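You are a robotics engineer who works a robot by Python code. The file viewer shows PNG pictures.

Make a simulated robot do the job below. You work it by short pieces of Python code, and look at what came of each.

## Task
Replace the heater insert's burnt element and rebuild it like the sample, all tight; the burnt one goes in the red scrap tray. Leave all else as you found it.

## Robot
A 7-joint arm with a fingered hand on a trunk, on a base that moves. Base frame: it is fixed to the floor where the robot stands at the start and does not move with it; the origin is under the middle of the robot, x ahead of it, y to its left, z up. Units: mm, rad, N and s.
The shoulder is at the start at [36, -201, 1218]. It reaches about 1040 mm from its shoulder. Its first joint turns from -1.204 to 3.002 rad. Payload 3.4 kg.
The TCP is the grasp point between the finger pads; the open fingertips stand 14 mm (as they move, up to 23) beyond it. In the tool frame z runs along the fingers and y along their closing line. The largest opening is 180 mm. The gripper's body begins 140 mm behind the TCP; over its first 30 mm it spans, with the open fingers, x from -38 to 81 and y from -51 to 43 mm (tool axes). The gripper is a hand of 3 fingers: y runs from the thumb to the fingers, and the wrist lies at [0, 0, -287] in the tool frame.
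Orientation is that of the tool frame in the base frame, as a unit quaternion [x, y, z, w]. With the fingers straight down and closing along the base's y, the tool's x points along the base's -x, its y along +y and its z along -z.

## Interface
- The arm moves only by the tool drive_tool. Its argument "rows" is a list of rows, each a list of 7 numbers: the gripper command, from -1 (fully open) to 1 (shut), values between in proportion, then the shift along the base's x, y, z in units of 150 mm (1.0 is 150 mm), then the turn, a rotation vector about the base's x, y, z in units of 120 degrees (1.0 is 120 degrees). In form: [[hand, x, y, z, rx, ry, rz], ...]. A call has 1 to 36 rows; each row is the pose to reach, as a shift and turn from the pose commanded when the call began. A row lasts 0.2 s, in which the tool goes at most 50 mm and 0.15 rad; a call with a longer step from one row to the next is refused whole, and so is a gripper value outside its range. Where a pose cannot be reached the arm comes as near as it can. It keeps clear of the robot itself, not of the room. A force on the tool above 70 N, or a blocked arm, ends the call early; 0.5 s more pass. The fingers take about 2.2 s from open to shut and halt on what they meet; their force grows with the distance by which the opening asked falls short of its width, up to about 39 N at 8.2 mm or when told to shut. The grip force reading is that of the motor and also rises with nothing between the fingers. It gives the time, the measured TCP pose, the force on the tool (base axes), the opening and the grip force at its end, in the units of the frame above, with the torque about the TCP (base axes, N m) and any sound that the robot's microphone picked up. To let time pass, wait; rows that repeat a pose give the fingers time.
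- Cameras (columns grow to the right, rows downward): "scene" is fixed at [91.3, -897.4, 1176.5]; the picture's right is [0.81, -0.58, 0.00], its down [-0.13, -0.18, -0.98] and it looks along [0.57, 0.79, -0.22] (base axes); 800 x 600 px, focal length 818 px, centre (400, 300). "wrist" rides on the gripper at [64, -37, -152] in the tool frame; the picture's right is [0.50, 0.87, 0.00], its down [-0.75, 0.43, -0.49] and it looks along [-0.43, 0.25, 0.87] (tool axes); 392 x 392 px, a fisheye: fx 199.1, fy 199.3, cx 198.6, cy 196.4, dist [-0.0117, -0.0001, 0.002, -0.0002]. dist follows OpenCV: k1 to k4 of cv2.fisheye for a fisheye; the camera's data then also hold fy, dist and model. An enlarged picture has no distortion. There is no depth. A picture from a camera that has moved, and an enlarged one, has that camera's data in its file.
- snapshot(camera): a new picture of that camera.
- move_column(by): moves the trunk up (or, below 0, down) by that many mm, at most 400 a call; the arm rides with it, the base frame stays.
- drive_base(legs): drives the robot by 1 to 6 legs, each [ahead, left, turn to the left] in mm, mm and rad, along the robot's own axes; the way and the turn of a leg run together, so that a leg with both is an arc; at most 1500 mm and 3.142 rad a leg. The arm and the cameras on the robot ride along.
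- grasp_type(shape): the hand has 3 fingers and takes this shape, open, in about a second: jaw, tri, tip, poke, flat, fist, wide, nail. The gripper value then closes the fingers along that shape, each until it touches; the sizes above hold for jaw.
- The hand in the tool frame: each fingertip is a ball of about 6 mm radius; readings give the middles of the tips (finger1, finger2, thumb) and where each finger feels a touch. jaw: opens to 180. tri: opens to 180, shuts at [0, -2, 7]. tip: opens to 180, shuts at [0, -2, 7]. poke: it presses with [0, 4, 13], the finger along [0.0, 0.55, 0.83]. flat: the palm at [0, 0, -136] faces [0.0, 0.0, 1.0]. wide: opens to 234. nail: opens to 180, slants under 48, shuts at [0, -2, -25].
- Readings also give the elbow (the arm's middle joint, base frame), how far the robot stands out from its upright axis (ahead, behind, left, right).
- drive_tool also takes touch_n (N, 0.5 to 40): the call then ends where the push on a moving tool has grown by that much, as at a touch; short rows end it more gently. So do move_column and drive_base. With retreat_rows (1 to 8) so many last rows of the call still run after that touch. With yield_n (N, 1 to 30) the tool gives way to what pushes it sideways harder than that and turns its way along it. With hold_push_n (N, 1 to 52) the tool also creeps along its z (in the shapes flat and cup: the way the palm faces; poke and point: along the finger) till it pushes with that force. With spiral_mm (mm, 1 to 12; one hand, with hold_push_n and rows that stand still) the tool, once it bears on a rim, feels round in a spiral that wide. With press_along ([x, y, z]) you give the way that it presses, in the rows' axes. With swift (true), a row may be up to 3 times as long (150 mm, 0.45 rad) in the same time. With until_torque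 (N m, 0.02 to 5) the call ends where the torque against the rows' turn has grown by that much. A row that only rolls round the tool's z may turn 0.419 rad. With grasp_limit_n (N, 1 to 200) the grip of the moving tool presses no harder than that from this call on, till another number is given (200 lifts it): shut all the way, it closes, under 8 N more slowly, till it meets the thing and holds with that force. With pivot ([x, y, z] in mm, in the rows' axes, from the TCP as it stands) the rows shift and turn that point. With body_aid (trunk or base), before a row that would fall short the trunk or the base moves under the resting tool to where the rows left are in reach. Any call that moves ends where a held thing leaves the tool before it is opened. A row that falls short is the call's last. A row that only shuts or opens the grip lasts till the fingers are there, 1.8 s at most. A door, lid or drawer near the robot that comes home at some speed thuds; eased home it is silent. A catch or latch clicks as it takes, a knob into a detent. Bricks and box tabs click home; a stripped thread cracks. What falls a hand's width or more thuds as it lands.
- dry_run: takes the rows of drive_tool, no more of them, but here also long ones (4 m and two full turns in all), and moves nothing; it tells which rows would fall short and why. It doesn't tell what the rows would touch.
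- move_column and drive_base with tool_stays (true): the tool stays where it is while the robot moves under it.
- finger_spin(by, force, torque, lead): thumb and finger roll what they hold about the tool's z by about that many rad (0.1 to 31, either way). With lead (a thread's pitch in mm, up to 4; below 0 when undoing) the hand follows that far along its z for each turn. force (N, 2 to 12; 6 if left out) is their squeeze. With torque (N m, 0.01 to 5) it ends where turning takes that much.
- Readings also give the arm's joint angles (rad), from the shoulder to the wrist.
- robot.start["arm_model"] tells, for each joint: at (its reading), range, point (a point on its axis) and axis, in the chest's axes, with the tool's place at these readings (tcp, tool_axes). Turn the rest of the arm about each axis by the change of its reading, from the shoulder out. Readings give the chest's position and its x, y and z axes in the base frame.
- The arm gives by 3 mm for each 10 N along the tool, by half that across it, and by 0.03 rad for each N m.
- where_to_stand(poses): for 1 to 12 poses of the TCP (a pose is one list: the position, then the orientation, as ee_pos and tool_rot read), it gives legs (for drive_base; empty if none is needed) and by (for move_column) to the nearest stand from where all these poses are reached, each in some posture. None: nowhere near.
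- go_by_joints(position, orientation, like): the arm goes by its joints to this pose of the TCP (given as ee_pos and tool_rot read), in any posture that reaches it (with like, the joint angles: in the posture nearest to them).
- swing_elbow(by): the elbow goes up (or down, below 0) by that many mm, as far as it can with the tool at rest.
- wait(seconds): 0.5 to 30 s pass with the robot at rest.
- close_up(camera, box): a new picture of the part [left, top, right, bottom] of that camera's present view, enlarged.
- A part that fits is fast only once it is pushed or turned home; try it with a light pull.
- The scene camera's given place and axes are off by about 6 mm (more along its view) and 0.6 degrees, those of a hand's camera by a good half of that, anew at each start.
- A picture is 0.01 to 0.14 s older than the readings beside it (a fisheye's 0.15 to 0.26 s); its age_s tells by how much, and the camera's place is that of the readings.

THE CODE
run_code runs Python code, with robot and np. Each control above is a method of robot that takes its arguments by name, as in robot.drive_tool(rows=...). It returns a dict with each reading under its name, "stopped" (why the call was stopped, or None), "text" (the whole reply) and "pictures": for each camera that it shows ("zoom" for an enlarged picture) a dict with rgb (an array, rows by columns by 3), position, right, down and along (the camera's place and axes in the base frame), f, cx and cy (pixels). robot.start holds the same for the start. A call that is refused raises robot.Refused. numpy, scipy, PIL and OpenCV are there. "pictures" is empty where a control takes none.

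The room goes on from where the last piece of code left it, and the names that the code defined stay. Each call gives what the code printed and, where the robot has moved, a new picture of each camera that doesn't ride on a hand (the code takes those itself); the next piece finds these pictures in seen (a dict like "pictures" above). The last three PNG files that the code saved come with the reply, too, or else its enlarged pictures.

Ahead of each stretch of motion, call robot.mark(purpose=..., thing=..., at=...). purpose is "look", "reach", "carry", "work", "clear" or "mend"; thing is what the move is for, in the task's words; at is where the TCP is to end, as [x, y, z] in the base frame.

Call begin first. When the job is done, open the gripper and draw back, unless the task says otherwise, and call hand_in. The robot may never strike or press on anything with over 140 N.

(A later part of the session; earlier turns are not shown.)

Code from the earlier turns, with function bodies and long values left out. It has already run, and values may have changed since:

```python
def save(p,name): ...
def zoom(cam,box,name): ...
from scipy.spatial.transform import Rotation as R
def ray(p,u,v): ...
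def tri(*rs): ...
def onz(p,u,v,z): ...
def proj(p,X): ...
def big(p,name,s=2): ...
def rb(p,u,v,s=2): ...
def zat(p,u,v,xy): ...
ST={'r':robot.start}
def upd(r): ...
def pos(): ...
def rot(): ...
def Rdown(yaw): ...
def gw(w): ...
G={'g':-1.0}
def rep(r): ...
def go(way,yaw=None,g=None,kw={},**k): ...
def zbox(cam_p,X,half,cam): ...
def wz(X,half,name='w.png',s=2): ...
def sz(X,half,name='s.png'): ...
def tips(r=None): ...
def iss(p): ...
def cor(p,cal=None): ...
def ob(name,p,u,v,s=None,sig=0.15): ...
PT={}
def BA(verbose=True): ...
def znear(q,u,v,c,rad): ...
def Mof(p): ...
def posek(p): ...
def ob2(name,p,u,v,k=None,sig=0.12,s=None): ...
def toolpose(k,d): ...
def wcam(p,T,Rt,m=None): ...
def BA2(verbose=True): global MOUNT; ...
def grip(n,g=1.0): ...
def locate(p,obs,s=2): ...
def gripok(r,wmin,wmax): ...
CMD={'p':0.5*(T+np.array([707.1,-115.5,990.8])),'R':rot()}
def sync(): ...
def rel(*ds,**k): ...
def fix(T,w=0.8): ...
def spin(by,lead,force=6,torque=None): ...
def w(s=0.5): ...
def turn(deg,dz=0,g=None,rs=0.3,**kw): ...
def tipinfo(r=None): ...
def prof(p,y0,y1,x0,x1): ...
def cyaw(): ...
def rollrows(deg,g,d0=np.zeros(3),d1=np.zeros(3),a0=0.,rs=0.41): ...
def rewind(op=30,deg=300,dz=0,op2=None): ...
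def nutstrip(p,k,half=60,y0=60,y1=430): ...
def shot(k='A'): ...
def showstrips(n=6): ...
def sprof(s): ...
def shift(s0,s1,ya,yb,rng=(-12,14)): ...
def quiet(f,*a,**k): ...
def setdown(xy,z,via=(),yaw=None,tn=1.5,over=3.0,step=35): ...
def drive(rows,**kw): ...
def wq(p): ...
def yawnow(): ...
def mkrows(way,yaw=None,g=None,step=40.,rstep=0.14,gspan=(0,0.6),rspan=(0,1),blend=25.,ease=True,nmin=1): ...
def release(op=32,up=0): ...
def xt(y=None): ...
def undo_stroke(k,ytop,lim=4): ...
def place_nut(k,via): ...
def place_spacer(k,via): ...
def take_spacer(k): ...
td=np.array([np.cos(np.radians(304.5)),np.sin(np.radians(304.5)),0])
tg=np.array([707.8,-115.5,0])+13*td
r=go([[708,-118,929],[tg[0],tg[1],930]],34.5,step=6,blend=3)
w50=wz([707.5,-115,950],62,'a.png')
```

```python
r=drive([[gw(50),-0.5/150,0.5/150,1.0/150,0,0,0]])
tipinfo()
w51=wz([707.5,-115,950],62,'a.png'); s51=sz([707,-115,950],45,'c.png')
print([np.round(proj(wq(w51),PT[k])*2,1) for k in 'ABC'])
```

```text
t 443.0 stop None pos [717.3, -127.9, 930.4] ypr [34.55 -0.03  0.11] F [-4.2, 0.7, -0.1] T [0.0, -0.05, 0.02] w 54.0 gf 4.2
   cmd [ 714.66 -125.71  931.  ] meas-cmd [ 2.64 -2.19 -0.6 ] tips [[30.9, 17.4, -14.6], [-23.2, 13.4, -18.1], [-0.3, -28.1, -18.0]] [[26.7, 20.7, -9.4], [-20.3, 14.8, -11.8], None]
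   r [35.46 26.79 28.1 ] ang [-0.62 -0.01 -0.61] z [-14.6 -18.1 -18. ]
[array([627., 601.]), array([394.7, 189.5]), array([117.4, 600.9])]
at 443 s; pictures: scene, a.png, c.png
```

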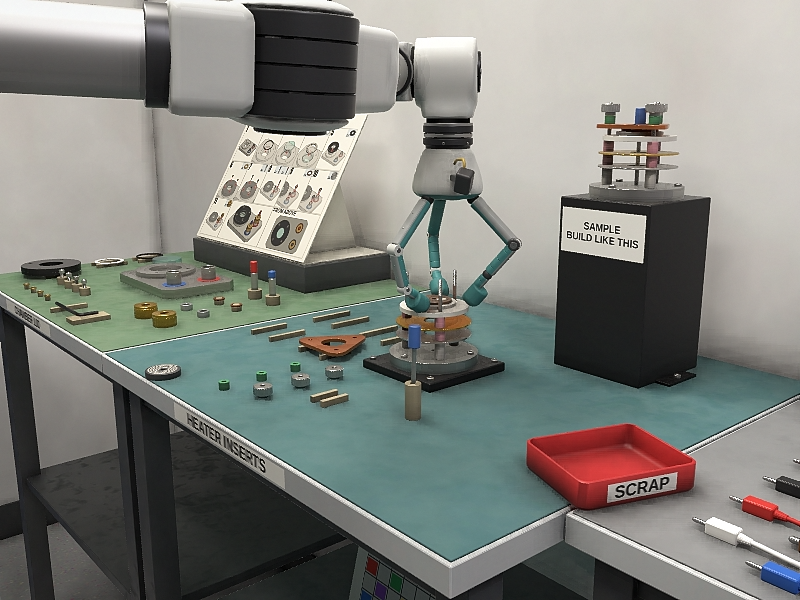

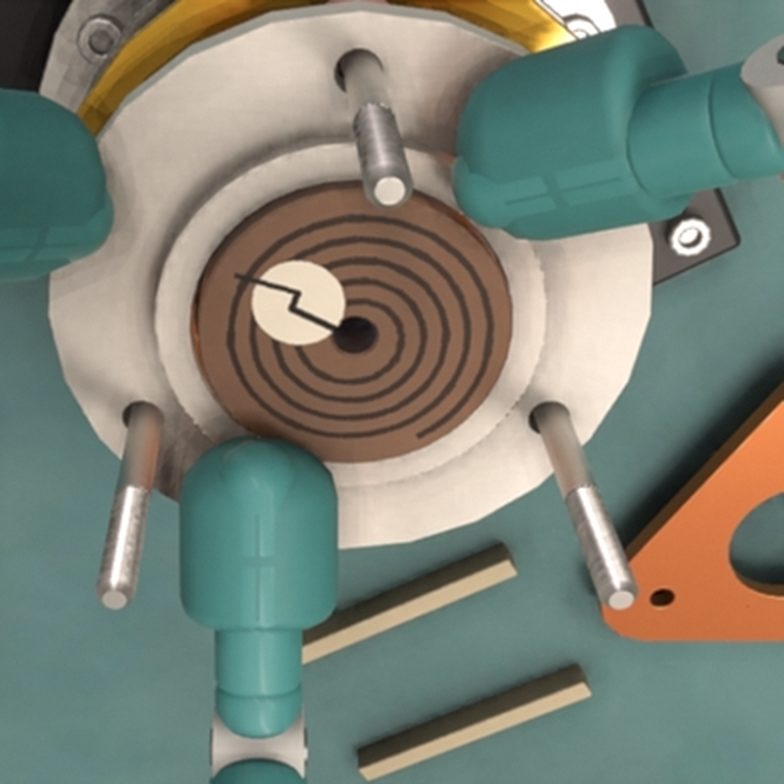

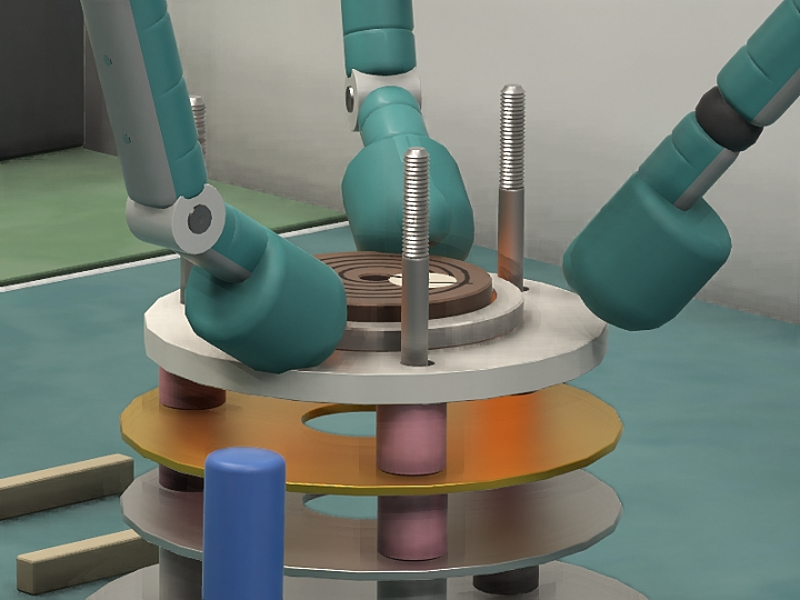

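```python
r=drive([[G['g'],-2/150,0,2/150,0,0,0],[G['g'],-2/150,0,7/150,0,0,0],[G['g'],0,0,7/150,0,0,0]])
tipinfo()
w52=wz([707.5,-115,950],62,'a.png'); s52=sz([707,-115,950],45,'c.png')
print([np.round(proj(wq(w52),PT[k])*2,1) for k in 'ABC'])
```

```text
t 444.3 stop None pos [716.4, -126.4, 938.8] ypr [34.55 -0.14  0.08] F [-0.5, 0.4, -0.1] T [0.0, -0.01, -0.03] w 51.8 gf 0.0
   cmd [ 714.66 -125.71  938.  ] meas-cmd [ 1.74 -0.69  0.8 ] tips [[23.0, 13.9, -19.6], [-22.3, 12.4, -22.0], [0.2, -27.7, -20.7]] None
   r [26.87 25.52 27.7 ] ang [1.15 0.92 0.41] z [-19.6 -22.  -20.7]
[array([621.7, 592.4]), array([394.7, 190.2]), array([132.2, 591.9])]
at 444 s; pictures: scene, a.png, c.png
```

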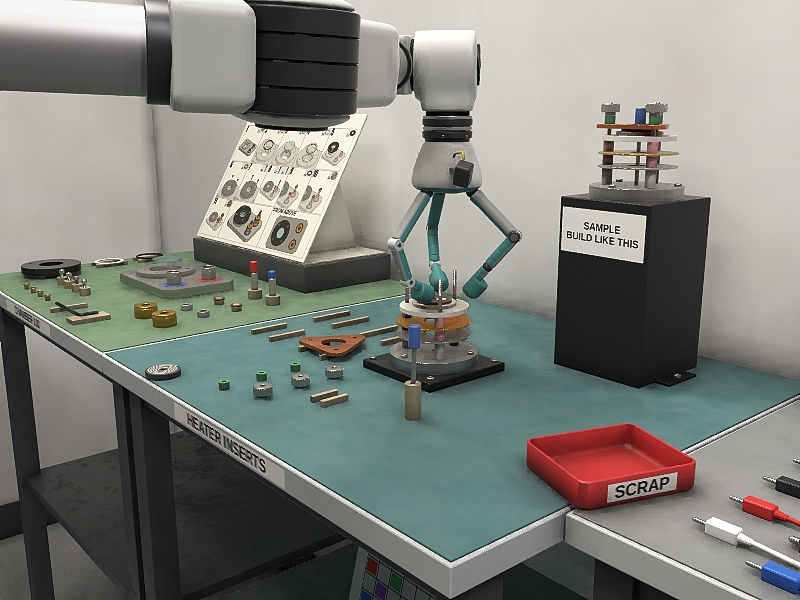

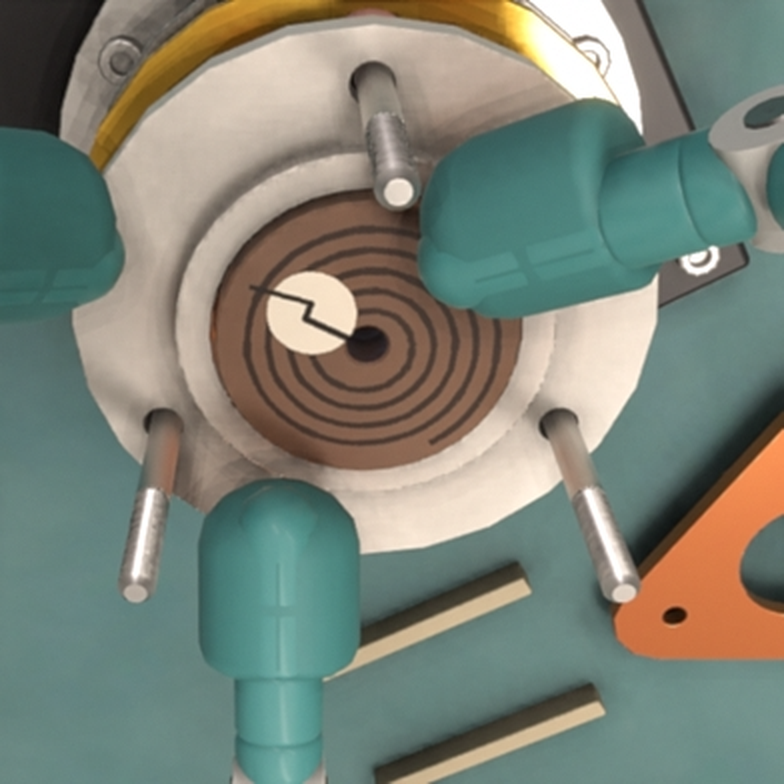

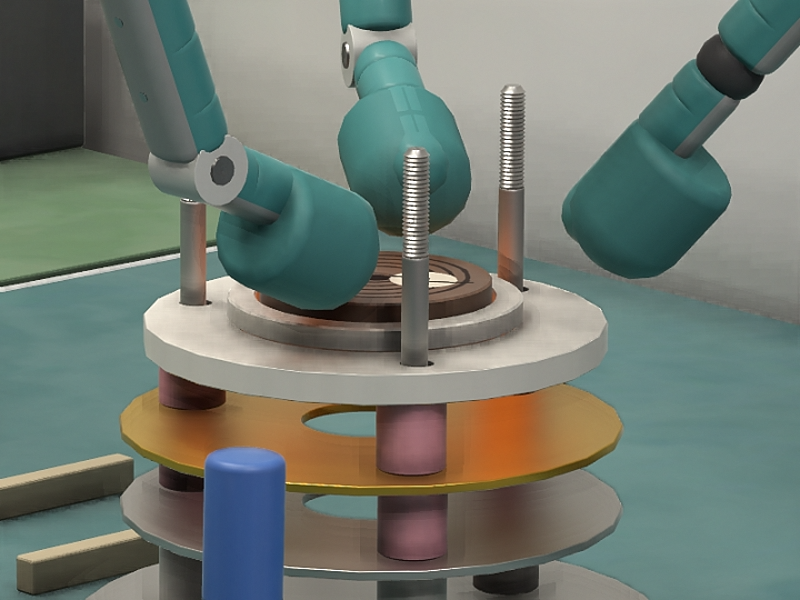

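```python
T,qw=locate(w52,{'A':(623,592),'B':(398,190),'C':(135,592)})
E4=onz(qw,367/2,343/2,944.1); print(E4)
fix(T,0.8)
tg=E4+9.5*td
r=go([[tg[0],tg[1],931]],g=gw(47.5),step=5,gspan=(0,0.1))
tipinfo()
w53=wz([707.5,-115,950],62,'a.png'); s53=sz([707,-115,950],45,'c.png')
print([np.round(proj(wq(w53),PT[k])*2,1) for k in 'ABC'])
```

```text
true tcp [ 716.62 -126.61  938.98] d [ 0.22 -0.21  0.18  0.    0.02  0.01] cost 0.4
[ 707.52 -115.99  944.1 ]
t 445.4 stop None pos [714.3, -123.6, 931.1] ypr [34.55 -0.03  0.11] F [0.5, 0.2, 0.3] T [-0.03, 0.03, -0.04] w 47.6 gf 0.1
   cmd [ 712.9  -123.82  931.  ] meas-cmd [1.4  0.22 0.1 ] tips [[26.2, 15.0, -24.1], [-25.7, 15.2, -24.9], [0.2, -29.8, -25.3]] None
   r [30.19 29.86 29.8 ] ang [-0.21 -0.6   0.38] z [-24.1 -24.9 -25.3]
[array([648.3, 597.6]), array([403.2, 173.6]), array([129.8, 597.5])]
at 445 s; pictures: scene, a.png, c.png
```

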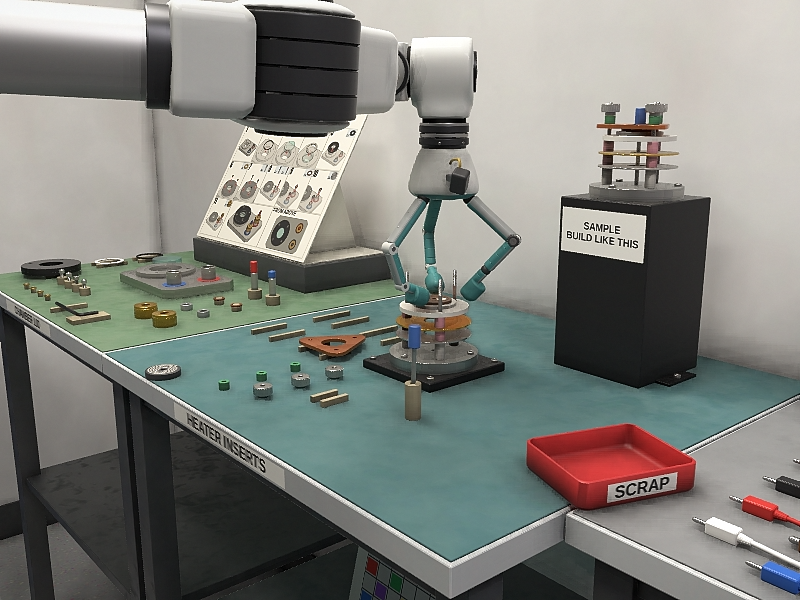

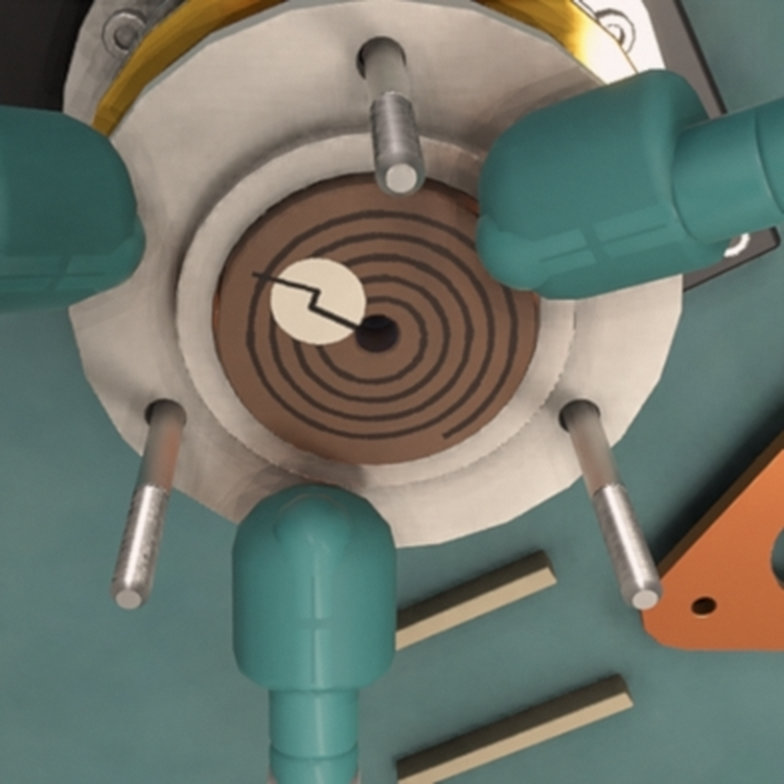

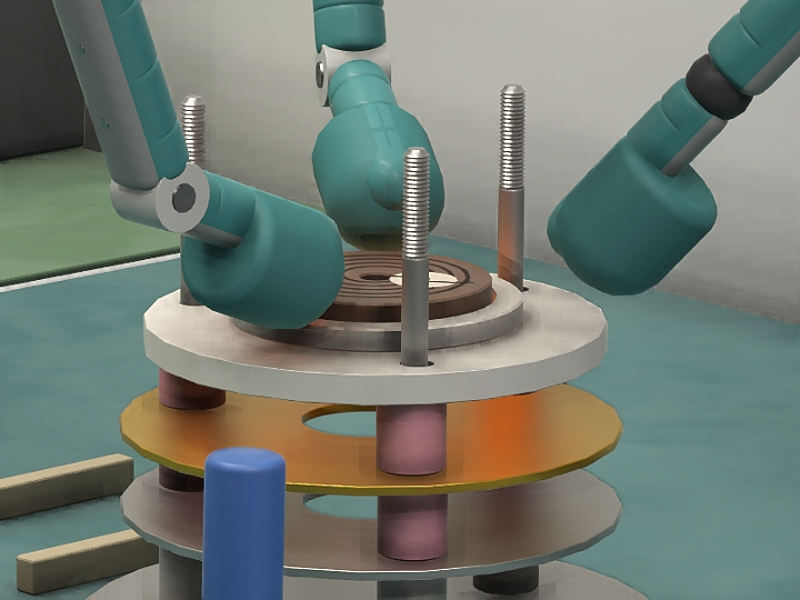

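```python
T,qw=locate(w53,{'A':(645,598),'B':(401,177),'C':(128,598)})
fix(T,0.7)
r=go([[tg[0],tg[1],928],[tg[0],tg[1],916]],step=1.5,blend=1,ease=False,kw=dict(touch_n=4))
tipinfo()
w54=wz([707.5,-115,950],62,'a.png'); s54=sz([707,-115,945],33,'c.png')
print([np.round(proj(wq(w54),PT[k])*2,1) for k in 'ABC'])
```

```text
true tcp [ 713.91 -123.84  931.42] d [-0.39 -0.24  0.32  0.02 -0.    0.02] cost 0.5
t 448.0 stop stopped in row 10: the force on the tool changed by as much as was asked; the commanded pose now lies on the row's line, as far along as the tool got pos [711.9, -124.1, 921.9] ypr [34.66  0.08  0.14] F [0.6, 1.0, 2.1] T [-0.01, 0.03, -0.01] w 46.9 gf 0.0
   cmd [ 713.17 -123.82  921.84] meas-cmd [-1.27 -0.28  0.06] tips [[25.5, 14.7, -25.1], [-25.7, 15.2, -24.9], [0.2, -29.8, -25.3]] [[22.1, 13.1, -17.3], [-24.4, 11.3, -18.7], None]
   r [29.43 29.86 29.8 ] ang [-0.04 -0.6   0.38] z [-25.1 -24.9 -25.3]
[array([640.8, 634.4]), array([381.1, 198.6]), array([ 95.6, 634.2])]
at 448 s; pictures: scene, a.png, c.png
```

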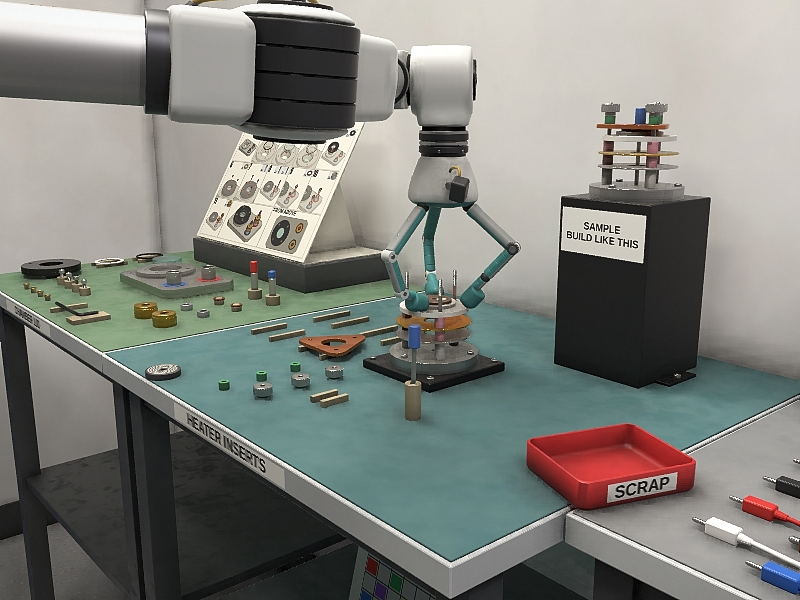

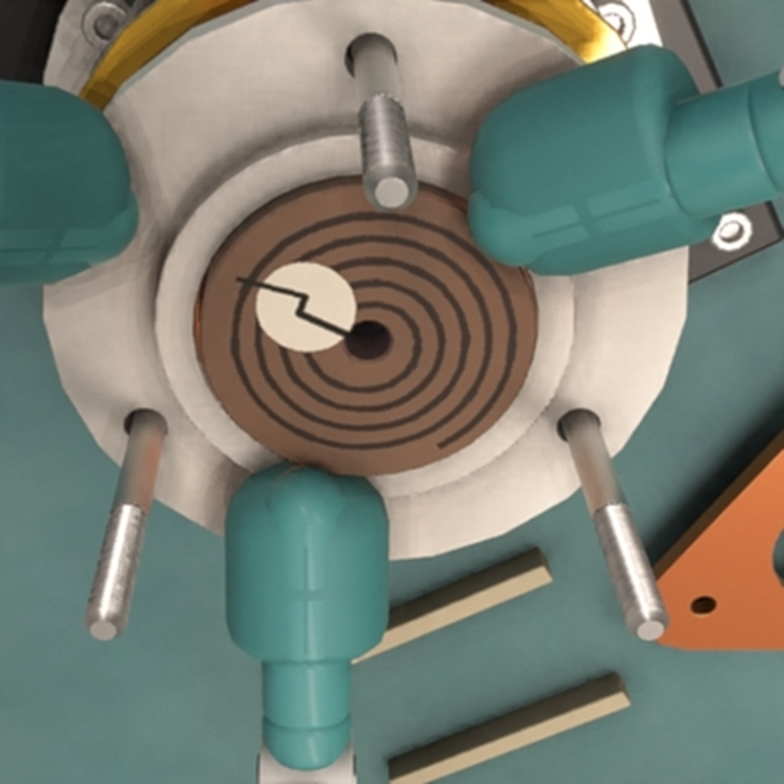

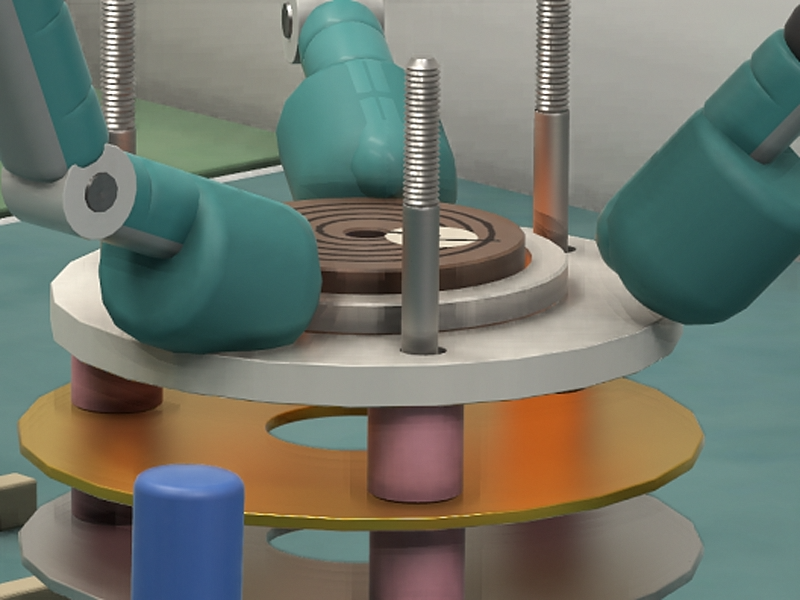

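```python
d=3.5*td+[0.4,0.3,-1.2]
r=drive([[G['g'],*(d/2/150),0,0,0],[G['g'],*(d/150),0,0,0],[gw(38),*(d/150),0,0,0]],grasp_limit_n=4.5)
tipinfo()
w55=wz([707.5,-115,950],62,'b.png')
robot.mark(purpose='carry',thing='burnt element, to the red scrap tray',at=[655,-463,840])
r=drive([[G['g'],0,0,z/150,0,0,0] for z in (3,7,11)])
tipinfo()
w56=wz([707.5,-115,955],62,'a.png'); s56=sz([707,-115,950],33,'c.png')
```

```text
t 453.5 stop None pos [713.8, -125.0, 921.7] ypr [34.66 -0.14  0.08] F [-1.9, 3.5, 3.0] T [-0.03, -0.02, -0.02] w 44.8 gf 4.7
   cmd [ 715.55 -126.41  920.64] meas-cmd [-1.75  1.41  1.06] tips [[24.8, 13.7, -26.4], [-25.2, 15.7, -24.2], [-0.5, -26.3, -26.3]] [[20.7, 14.0, -19.9], [-21.6, 14.8, -19.1], None]
   r [28.33 29.69 26.3 ] ang [-1.08 -1.92 -1.09] z [-26.4 -24.2 -26.3]
t 454.8 stop None pos [715.4, -126.1, 931.5] ypr [34.55 -0.03  0.11] F [0.0, 1.4, 0.9] T [-0.03, 0.01, 0.0] w 43.9 gf 3.9
   cmd [ 715.55 -126.41  931.64] meas-cmd [-0.15  0.31 -0.14] tips [[24.8, 12.7, -25.0], [-24.9, 14.4, -24.3], [-0.5, -26.3, -26.3]] [[19.8, 14.9, -18.9], [-20.3, 14.3, -19.1], None]
   r [27.86 28.76 26.3 ] ang [-2.88 -0.04 -1.09] z [-25.  -24.3 -26.3]
at 455 s; pictures: scene, b.png, a.png, c.png
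```

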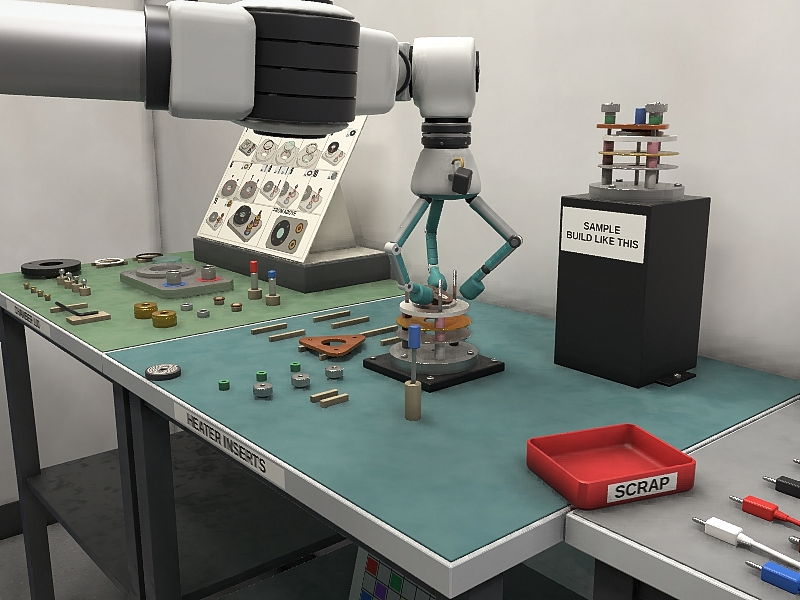

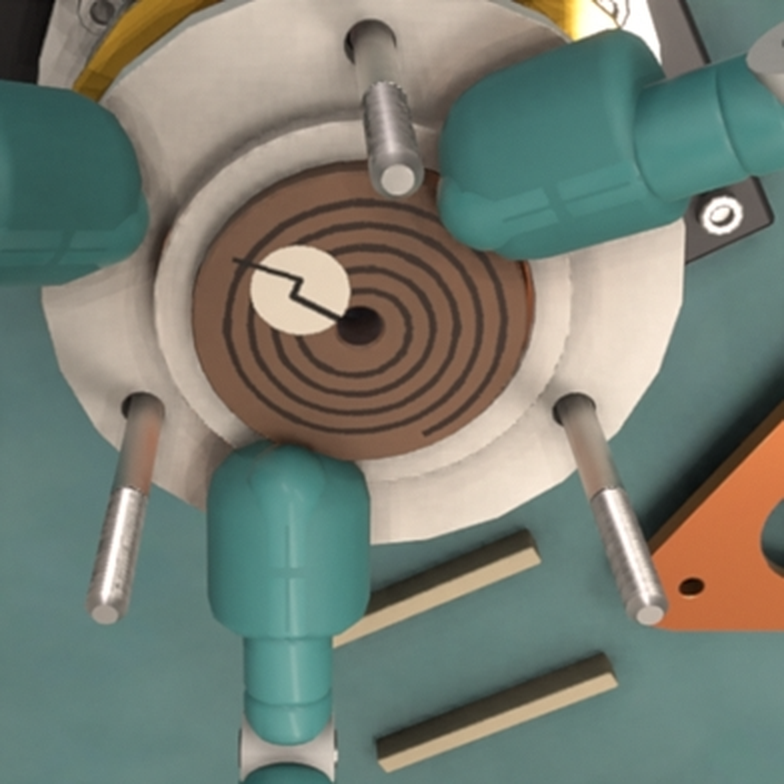

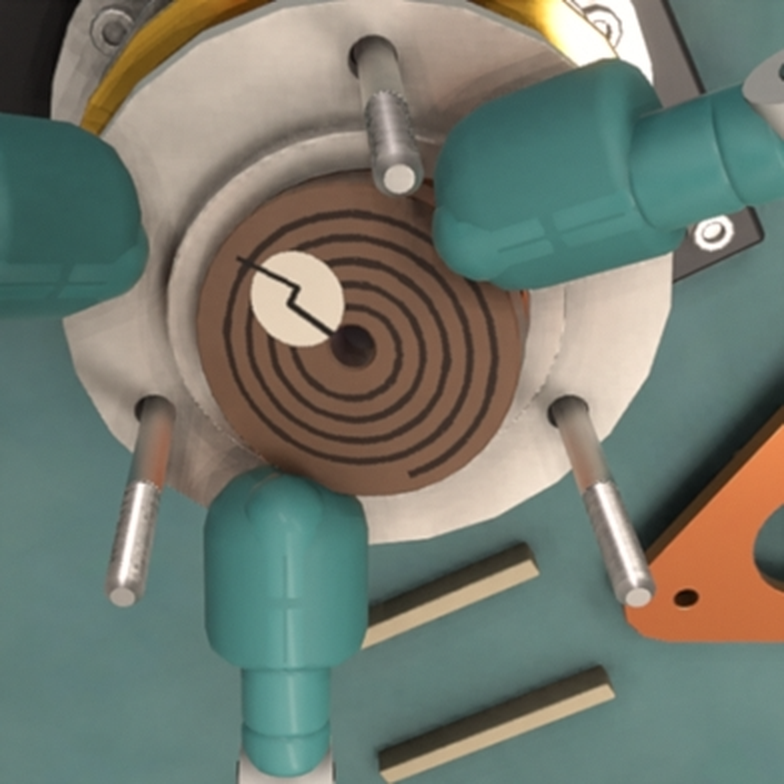

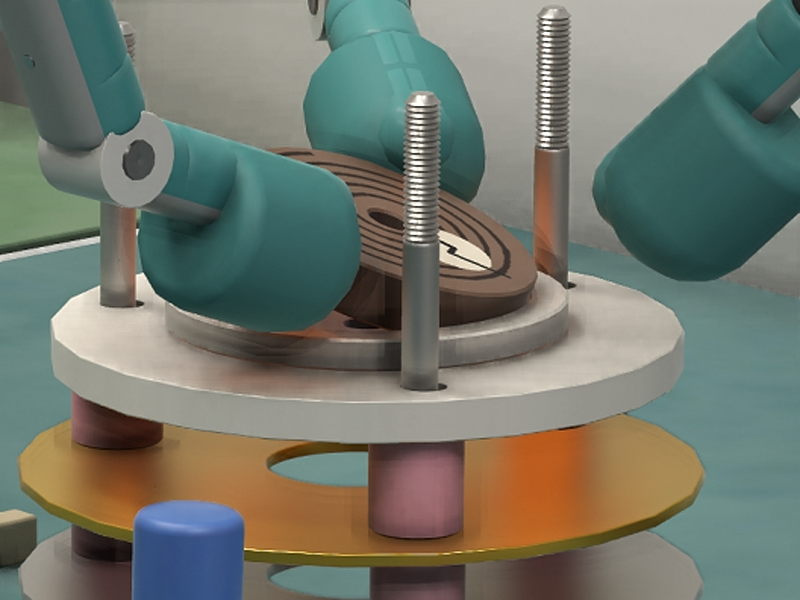

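```python
T,qw=locate(w56,{'A':(638,596),'B':(400,177),'C':(122,596)})
qs=cor(s56)
H=tri(ray(qs,386,218),ray(qw,353/2,345/2)); print('hole top',H, (H[0]-O3 if 'O3' in globals() else ''))
print('along td', (H[0]-np.array([707.5,-115,0]))@td, 'hand', (T-np.array([707.5,-115,0]))@td)
# ring centre from its outer edge
pts=np.array([onz(qw,u/2,v/2,940.2) for u,v in [(167,300),(200,195),(300,137),(563,340),(540,400)]])
from scipy.optimize import least_squares
o=least_squares(lambda c:np.hypot(pts[:,0]-c[0],pts[:,1]-c[1])-27.5,[707,-115]); print('ring',o.x,o.fun)
```

```text
true tcp [ 715.74 -125.83  930.3 ] d [ 0.34  0.27 -1.2  -0.01  0.01  0.03] cost 1.5
hole top (array([ 708.81, -118.72,  951.53]), [0.03, 0.03]) 
along td 3.806886311164695 hand 13.588056343068077
ring [ 706.97 -116.29] [ 0.64  1.37 -0.05  0.32  1.59]
at 455 s; pictures: none, as the robot has not moved
```

```python
robot.mark(purpose='mend',thing='burnt element, rest it on the ring for a full grip',at=list(np.round(CMD['p']-13*td-[0,0,5.5],1)))
way=[(-3,0),(-7,-0.5),(-11,-1.5),(-13,-3),(-13,-4.5),(-13,-6)]
r=drive([[G['g'],*((a*td+[0,0,z])/150),0,0,0] for a,z in way],touch_n=5)
tipinfo()
w57=wz([704,-110,950],62,'a.png'); s57=sz([704,-110,950],33,'c.png')
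print([np.round(proj(wq(w57),PT[k])*2,1) for k in 'ABC'])
```

```text
t 456.4 stop None pos [707.6, -117.1, 925.4] ypr [34.55 -0.03  0.11] F [0.0, -0.2, 0.3] T [0.03, 0.01, -0.01] w 37.3 gf 0.1
   cmd [ 708.19 -115.69  925.64] meas-cmd [-0.59 -1.41 -0.24] tips [[22.2, 12.2, -24.0], [-22.4, 12.7, -24.3], [1.0, -25.3, -25.0]] None
   r [25.33 25.75 25.32] ang [-1.21  0.45  2.26] z [-24.  -24.3 -25. ]
[array([607.7, 612.9]), array([331.1, 165. ]), array([ 61.9, 612.8])]
at 456 s; pictures: scene, a.png, c.png
```

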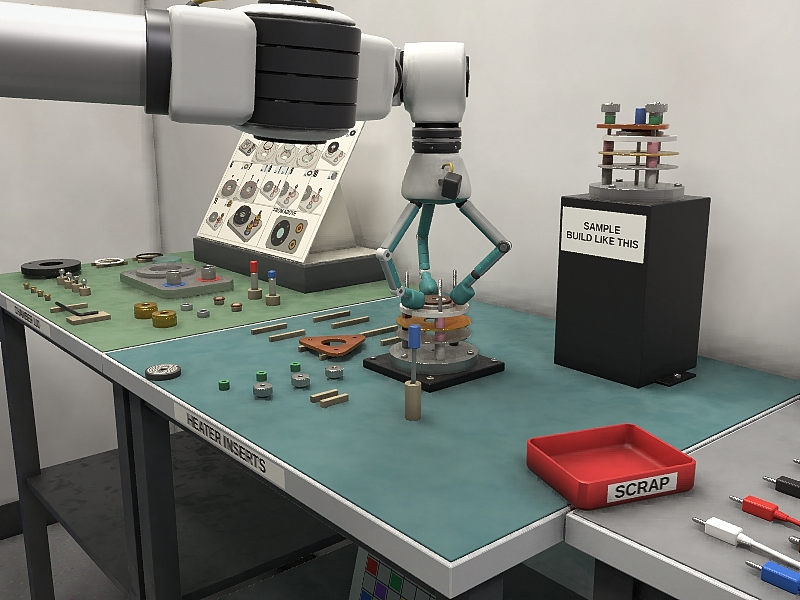

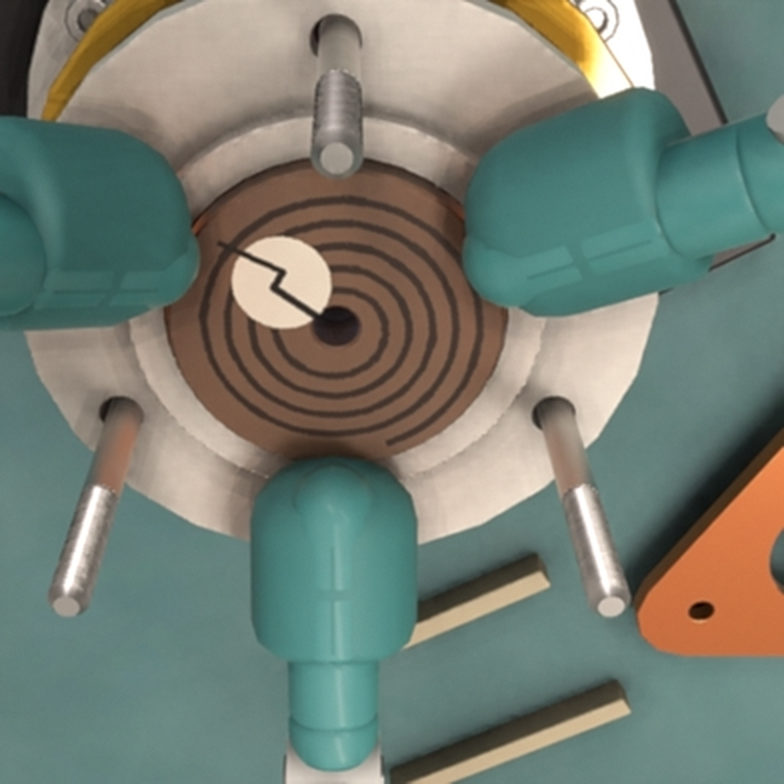

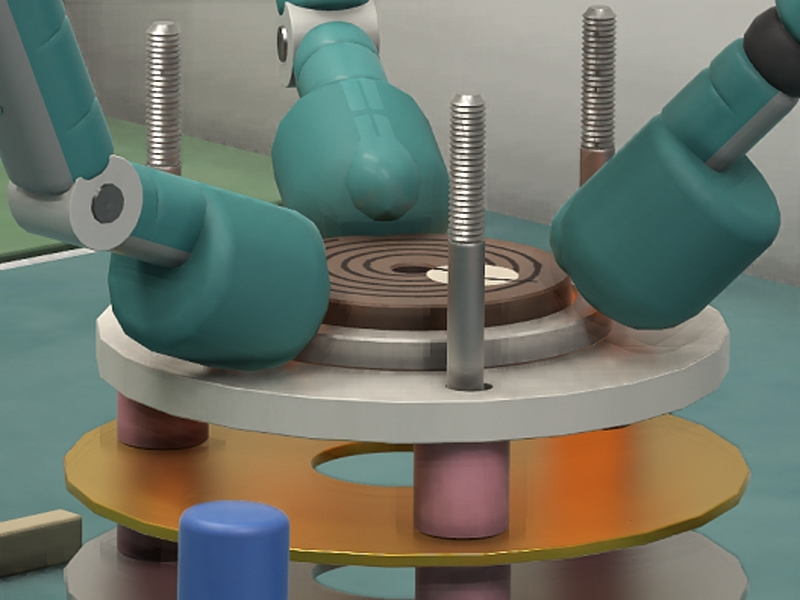

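```python
T,qw=locate(w57,{'A':(611,606),'B':(337,158),'C':(66,606)})
E5=onz(qw,337/2,326/2,944.1); print(E5)
fix(T,0.7)
robot.mark(purpose='mend',thing='burnt element, tip it up out of its ring',at=[707.6,-115.5,921.3])
d=np.array([707.7,-115.6,925.5])-CMD['p']; print(d)
r=drive([[gw(45.5),*(d/150),0,0,0]])
r=go([[707.7,-115.6,917]],step=1.5,ease=False,kw=dict(touch_n=4)); tipinfo()
r=drive([[G['g'],0,0,-0.8/150,0,0,0],[gw(35),0,0,-0.8/150,0,0,0]],grasp_limit_n=4); tipinfo()
w58=wz([707.5,-115,950],62,'a.png'); s58=sz([707,-115,945],33,'c.png')
print([np.round(proj(wq(w58),PT[k])*2,1) for k in 'ABC'])
```

```text
true tcp [ 708.21 -116.86  925.97] d [0.61 0.24 0.57 0.01 0.01 0.02] cost 0.7
[ 707.38 -116.15  944.1 ]
[-0.5   0.91 -0.37]
t 456.9 stop None pos [707.5, -114.4, 925.5] ypr [34.55 -0.03  0.11] F [-0.4, -0.1, 0.2] T [-0.01, 0.02, -0.03] w 45.0 gf 0.1
   cmd [ 707.7 -115.6  925.5] meas-cmd [-0.2  1.2  0. ] tips [[25.4, 15.2, -24.9], [-25.4, 14.5, -23.5], [0.1, -28.7, -25.3]] None
t 458.5 stop stopped in row 6: the force on the tool changed by as much as was asked; the commanded pose now lies on the row's line, as far along as the tool got pos [706.2, -116.4, 921.3] ypr [34.55 -0.07  0.22] F [-0.3, -0.1, 1.7] T [0.01, 0.03, 0.01] w 46.1 gf 0.0
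   cmd [ 707.7 -115.6  921.3] meas-cmd [-1.5 -0.8  0. ] tips [[25.4, 15.2, -24.9], [-24.7, 13.8, -24.8], [0.1, -28.7, -25.3]] [[22.5, 13.3, -19.6], None, None]
   r [29.6  28.29 28.7 ] ang [0.9  0.81 0.2 ] z [-24.9 -24.8 -25.3]
t 459.5 stop None pos [706.4, -116.8, 920.8] ypr [34.55 -0.03  0.11] F [1.7, -1.1, 2.6] T [-0.02, -0.01, 0.08] w 40.0 gf 4.1
   cmd [ 707.7 -115.6  920.5] meas-cmd [-1.3 -1.2  0.3] tips [[22.3, 13.2, -26.0], [-20.1, 13.1, -26.3], [-0.5, -25.5, -25.0]] [[17.2, 14.2, -20.3], [-16.9, 12.8, -21.2], [2.9, -26.8, -18.1]]
   r [25.91 23.99 25.5 ] ang [ 0.62 -3.09 -1.12] z [-26.  -26.3 -25. ]
[array([665.8, 644.1]), array([377.6, 186.6]), array([102.9, 644. ])]
at 460 s; pictures: scene, a.png, c.png
```

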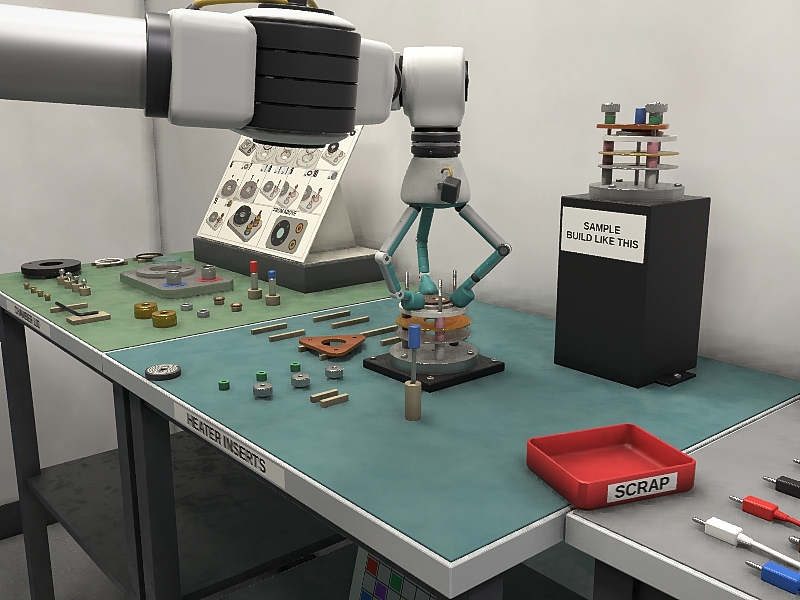

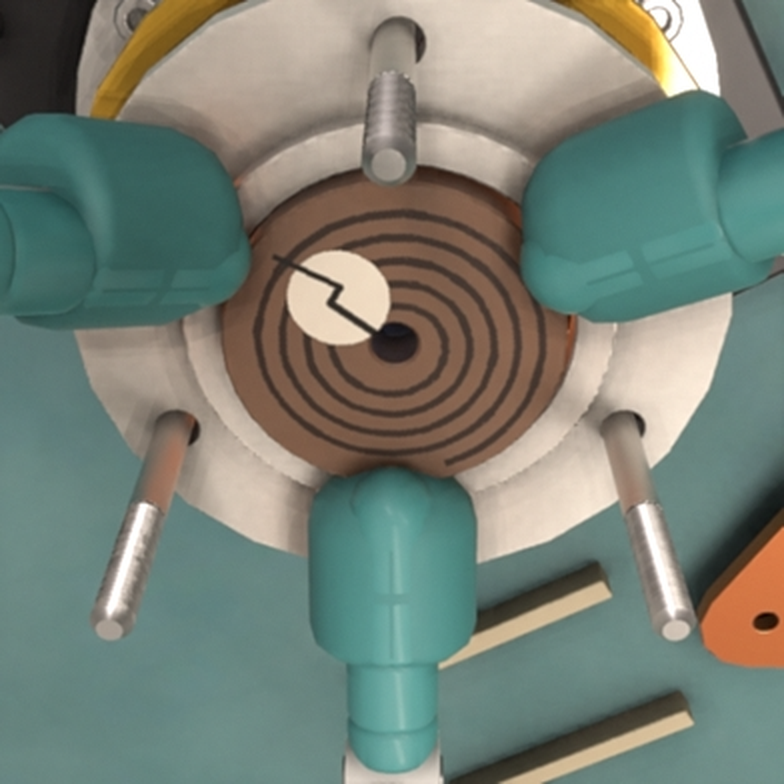

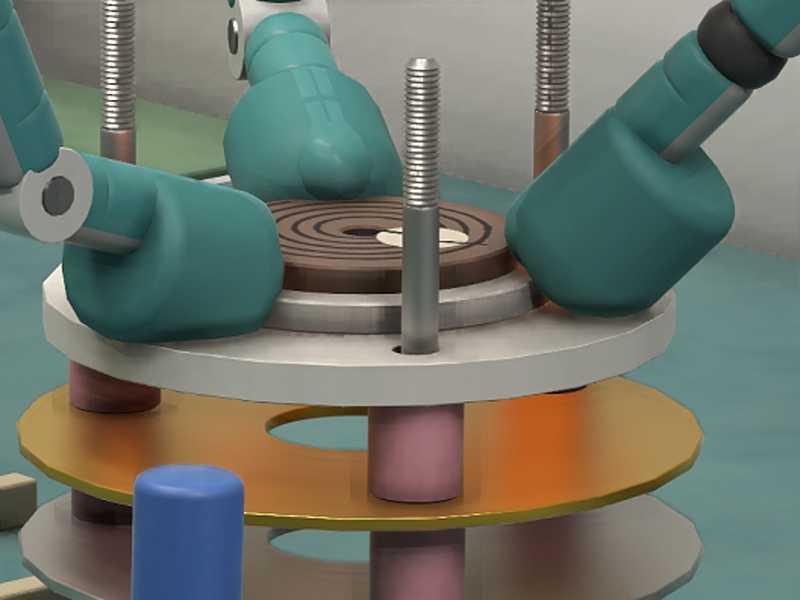

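```python
ax=np.cross([0,0,1.],td)
def pivrows(deg,n,piv,extra,g):
    rows=[]
    for i in range(1,n+1):
        s=i/n; s=s*s*(3-2*s)*0.5+0.5*s
        rv=np.radians(deg)*s*ax; Rr=R.from_rotvec(rv)
        D=piv-Rr.apply(piv)+np.array(extra)*min(1,s*2)
        rows.append([g,*(D/150),*(np.degrees(rv)/120)])
    return rows
piv=25.4*td+np.array([0,0,17.7])
rows=pivrows(13,8,piv,0.6*td+[0,0,-1.3],G['g'])
print(robot.dry_run(rows=[[float(x) for x in q] for q in rows])['text'][:300])
r=drive(rows); tipinfo()
w59=wz([707.5,-115,950],62,'a.png'); s59=sz([707,-115,945],33,'c.png')
print([np.round(proj(wq(w59),PT[k])*2,1) for k in 'ABC'])
```

```text
every row is in reach
fingertips at the last pose, as now bent (base frame): [[685.0, -121.0, 954.0], [720.0, -96.0, 954.0], [724.0, -138.0, 944.0]]
t 461.6 stop None pos [706.9, -113.1, 926.3] ypr [34.51 -0.24 13.15] F [0.7, -1.6, 3.1] T [-0.04, -0.04, 0.01] w 39.2 gf 4.2
   cmd [ 706.15 -113.35  925.37] meas-cmd [0.75 0.25 0.93] tips [[22.1, 11.5, -25.3], [-20.1, 13.1, -26.3], [0.1, -25.5, -24.7]] [[17.9, 13.4, -20.3], [-17.1, 13.8, -20.0], [2.3, -24.8, -19.0]]
   r [24.91 23.99 25.5 ] ang [-2.51 -3.09  0.22] z [-25.3 -26.3 -24.7]
[array([671.8, 583.8]), array([443.6, 216.2]), array([155.2, 659. ])]
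at 462 s; pictures: scene, a.png, c.png
```

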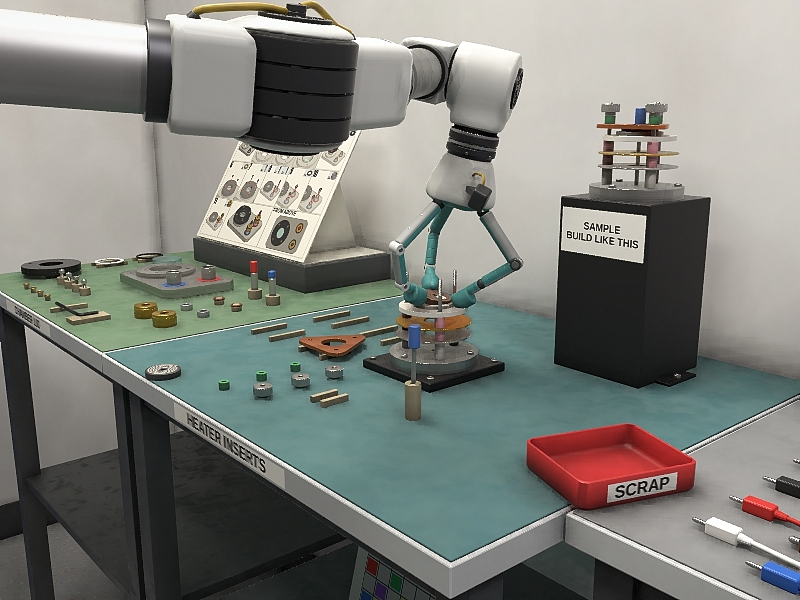

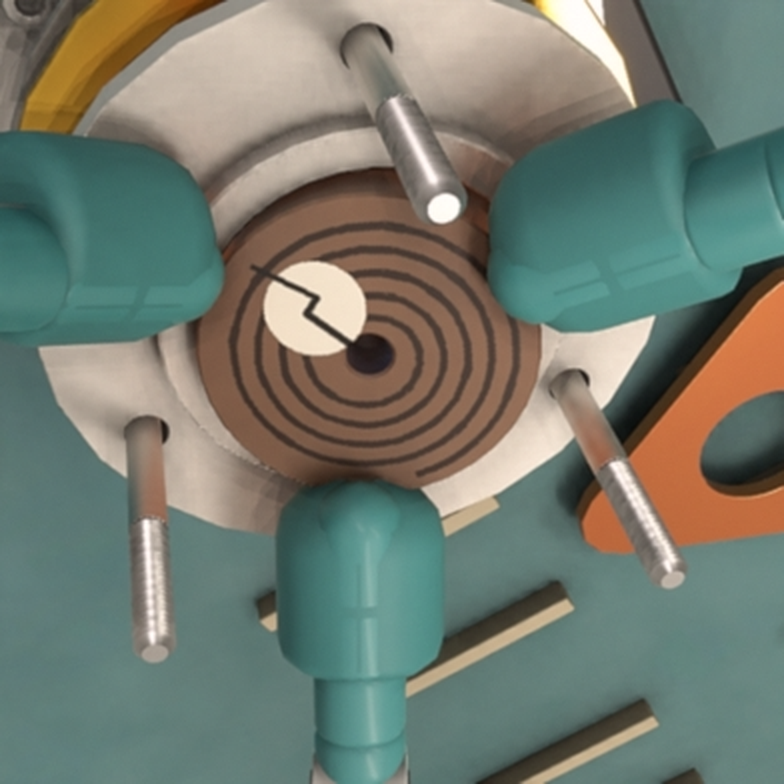

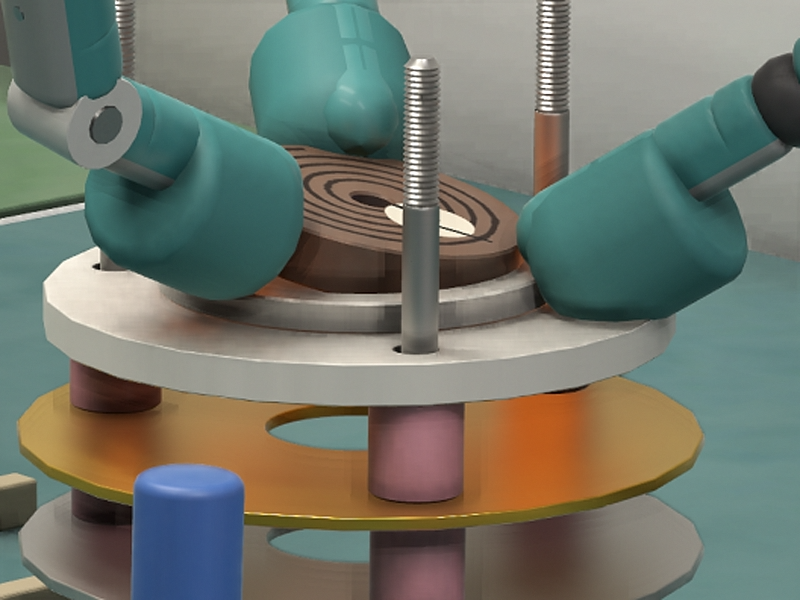

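```python
T,qw=locate(w59,{'A':(672,579),'B':(443,208),'C':(154,654)})
H=tri(ray(cor(s59),369,200),ray(qw,371/2,354/2)); a0=(H[0]-np.array([707.5,-115,0]))@td; print(H,a0)
# bottom centre lies 8*sin13 = 1.8 mm farther out than the top centre
mv=-11.2-(a0-1.8); print('move',mv)
r=drive([[G['g'],*((mv*s*td+[0,0,0.3*s])/150),0,0,0] for s in (0.12,0.3,0.5,0.7,0.88,1)],touch_n=6); tipinfo()
w60=wz([704,-110,950],62,'a.png'); s60=sz([704,-110,945],33,'c.png')
print([np.round(proj(wq(w60),PT[k])*2,1) for k in 'ABC'])
```

```text
true tcp [ 707.16 -112.43  926.43] d [ 0.26  0.67  0.13 -0.01  0.01 -0.  ] cost 0.4
(array([ 708.24, -115.66,  948.44]), [0.02, 0.02]) 0.9619886275429816
move -10.361988627542981
t 463.1 stop stopped in row 5: the force on the tool changed by as much as was asked; the commanded pose now lies on the row's line, as far along as the tool got pos [706.9, -111.4, 927.3] ypr [34.52 -0.13 13.18] F [1.6, -2.2, 1.1] T [-0.02, 0.02, 0.01] w 38.7 gf 3.1
   cmd [ 705.45 -112.33  925.4 ] meas-cmd [1.45 0.93 1.9 ] tips [[22.1, 11.5, -25.3], [-19.7, 11.2, -25.4], [0.0, -26.1, -25.1]] [[18.4, 12.4, -19.7], [-16.4, 12.4, -19.2], [2.9, -27.1, -19.1]]
   r [24.91 22.66 26.1 ] ang [-2.51  0.38  0.  ] z [-25.3 -25.4 -25.1]
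[array([631.1, 575.1]), array([400.6, 202. ]), array([114.1, 649.7])]
at 463 s; pictures: scene, a.png, c.png
```

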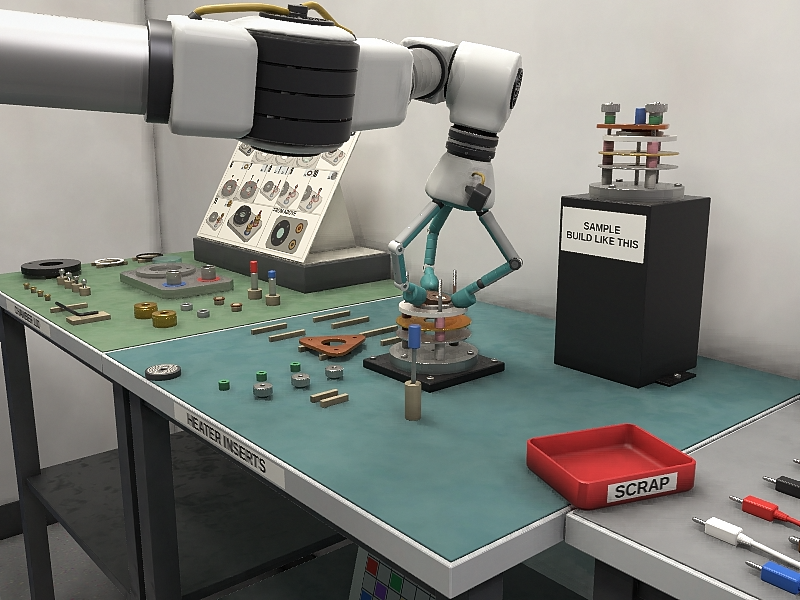

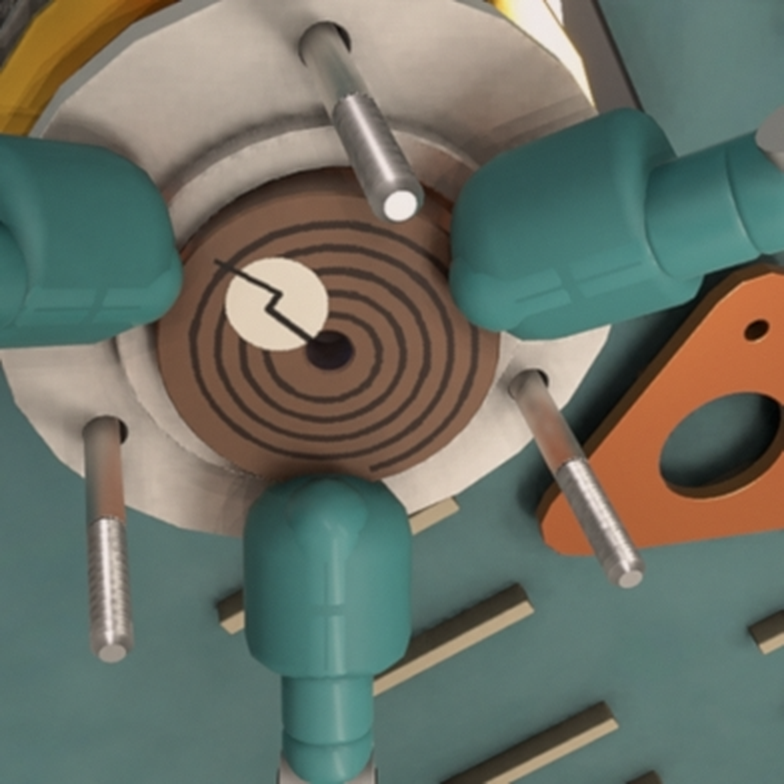

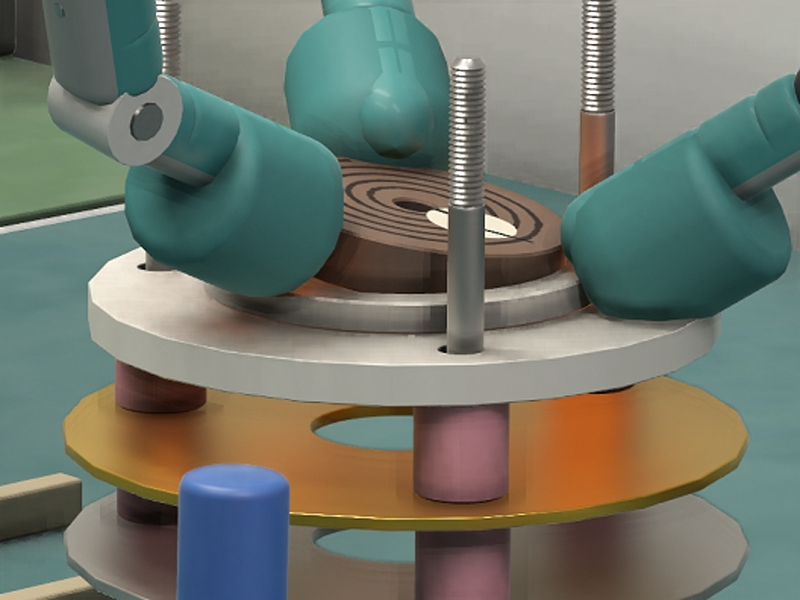

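```python
T,qw=locate(w60,{'A':(628,579),'B':(400,206),'C':(112,652)})
H=tri(ray(cor(s60),413,206),ray(qw,330/2,350/2)); a0=(H[0]-np.array([707.5,-115,0]))@td; print(H,a0)
Rm=rot(); RC=np.array([707.5,-115,0])-0.8*td
for f,t in zip(ST['r']['fingertips'],ST['r']['touch']):
    F=T+Rm.apply(f); Tt=T+Rm.apply(t)
    print('ball',F,'R',np.linalg.norm((F-RC)[:2]).round(1),' touch',Tt,'R',np.linalg.norm((Tt-RC)[:2]).round(1))
a=sz([720,-135,943],16,'a.png'); b=sz([690,-122,945],16,'b.png')
```

```text
true tcp [ 706.54 -111.67  927.25] d [-0.36 -0.27 -0.05 -0.   -0.02  0.08] cost 1.3
(array([ 707.99, -115.63,  947.62]), [0.01, 0.01]) 0.8017034289738174
ball [ 685.2  -119.75  954.46] R 22.5  touch [ 687.04 -115.88  949.22] R 20.1
ball [719.82 -96.32 954.58] R 22.1  touch [715.65 -96.06 948.81] R 20.2
ball [ 724.15 -137.34  945.74] R 28.7  touch [ 721.54 -138.65  939.66] R 28.3
at 463 s; pictures: a.png, b.png
```

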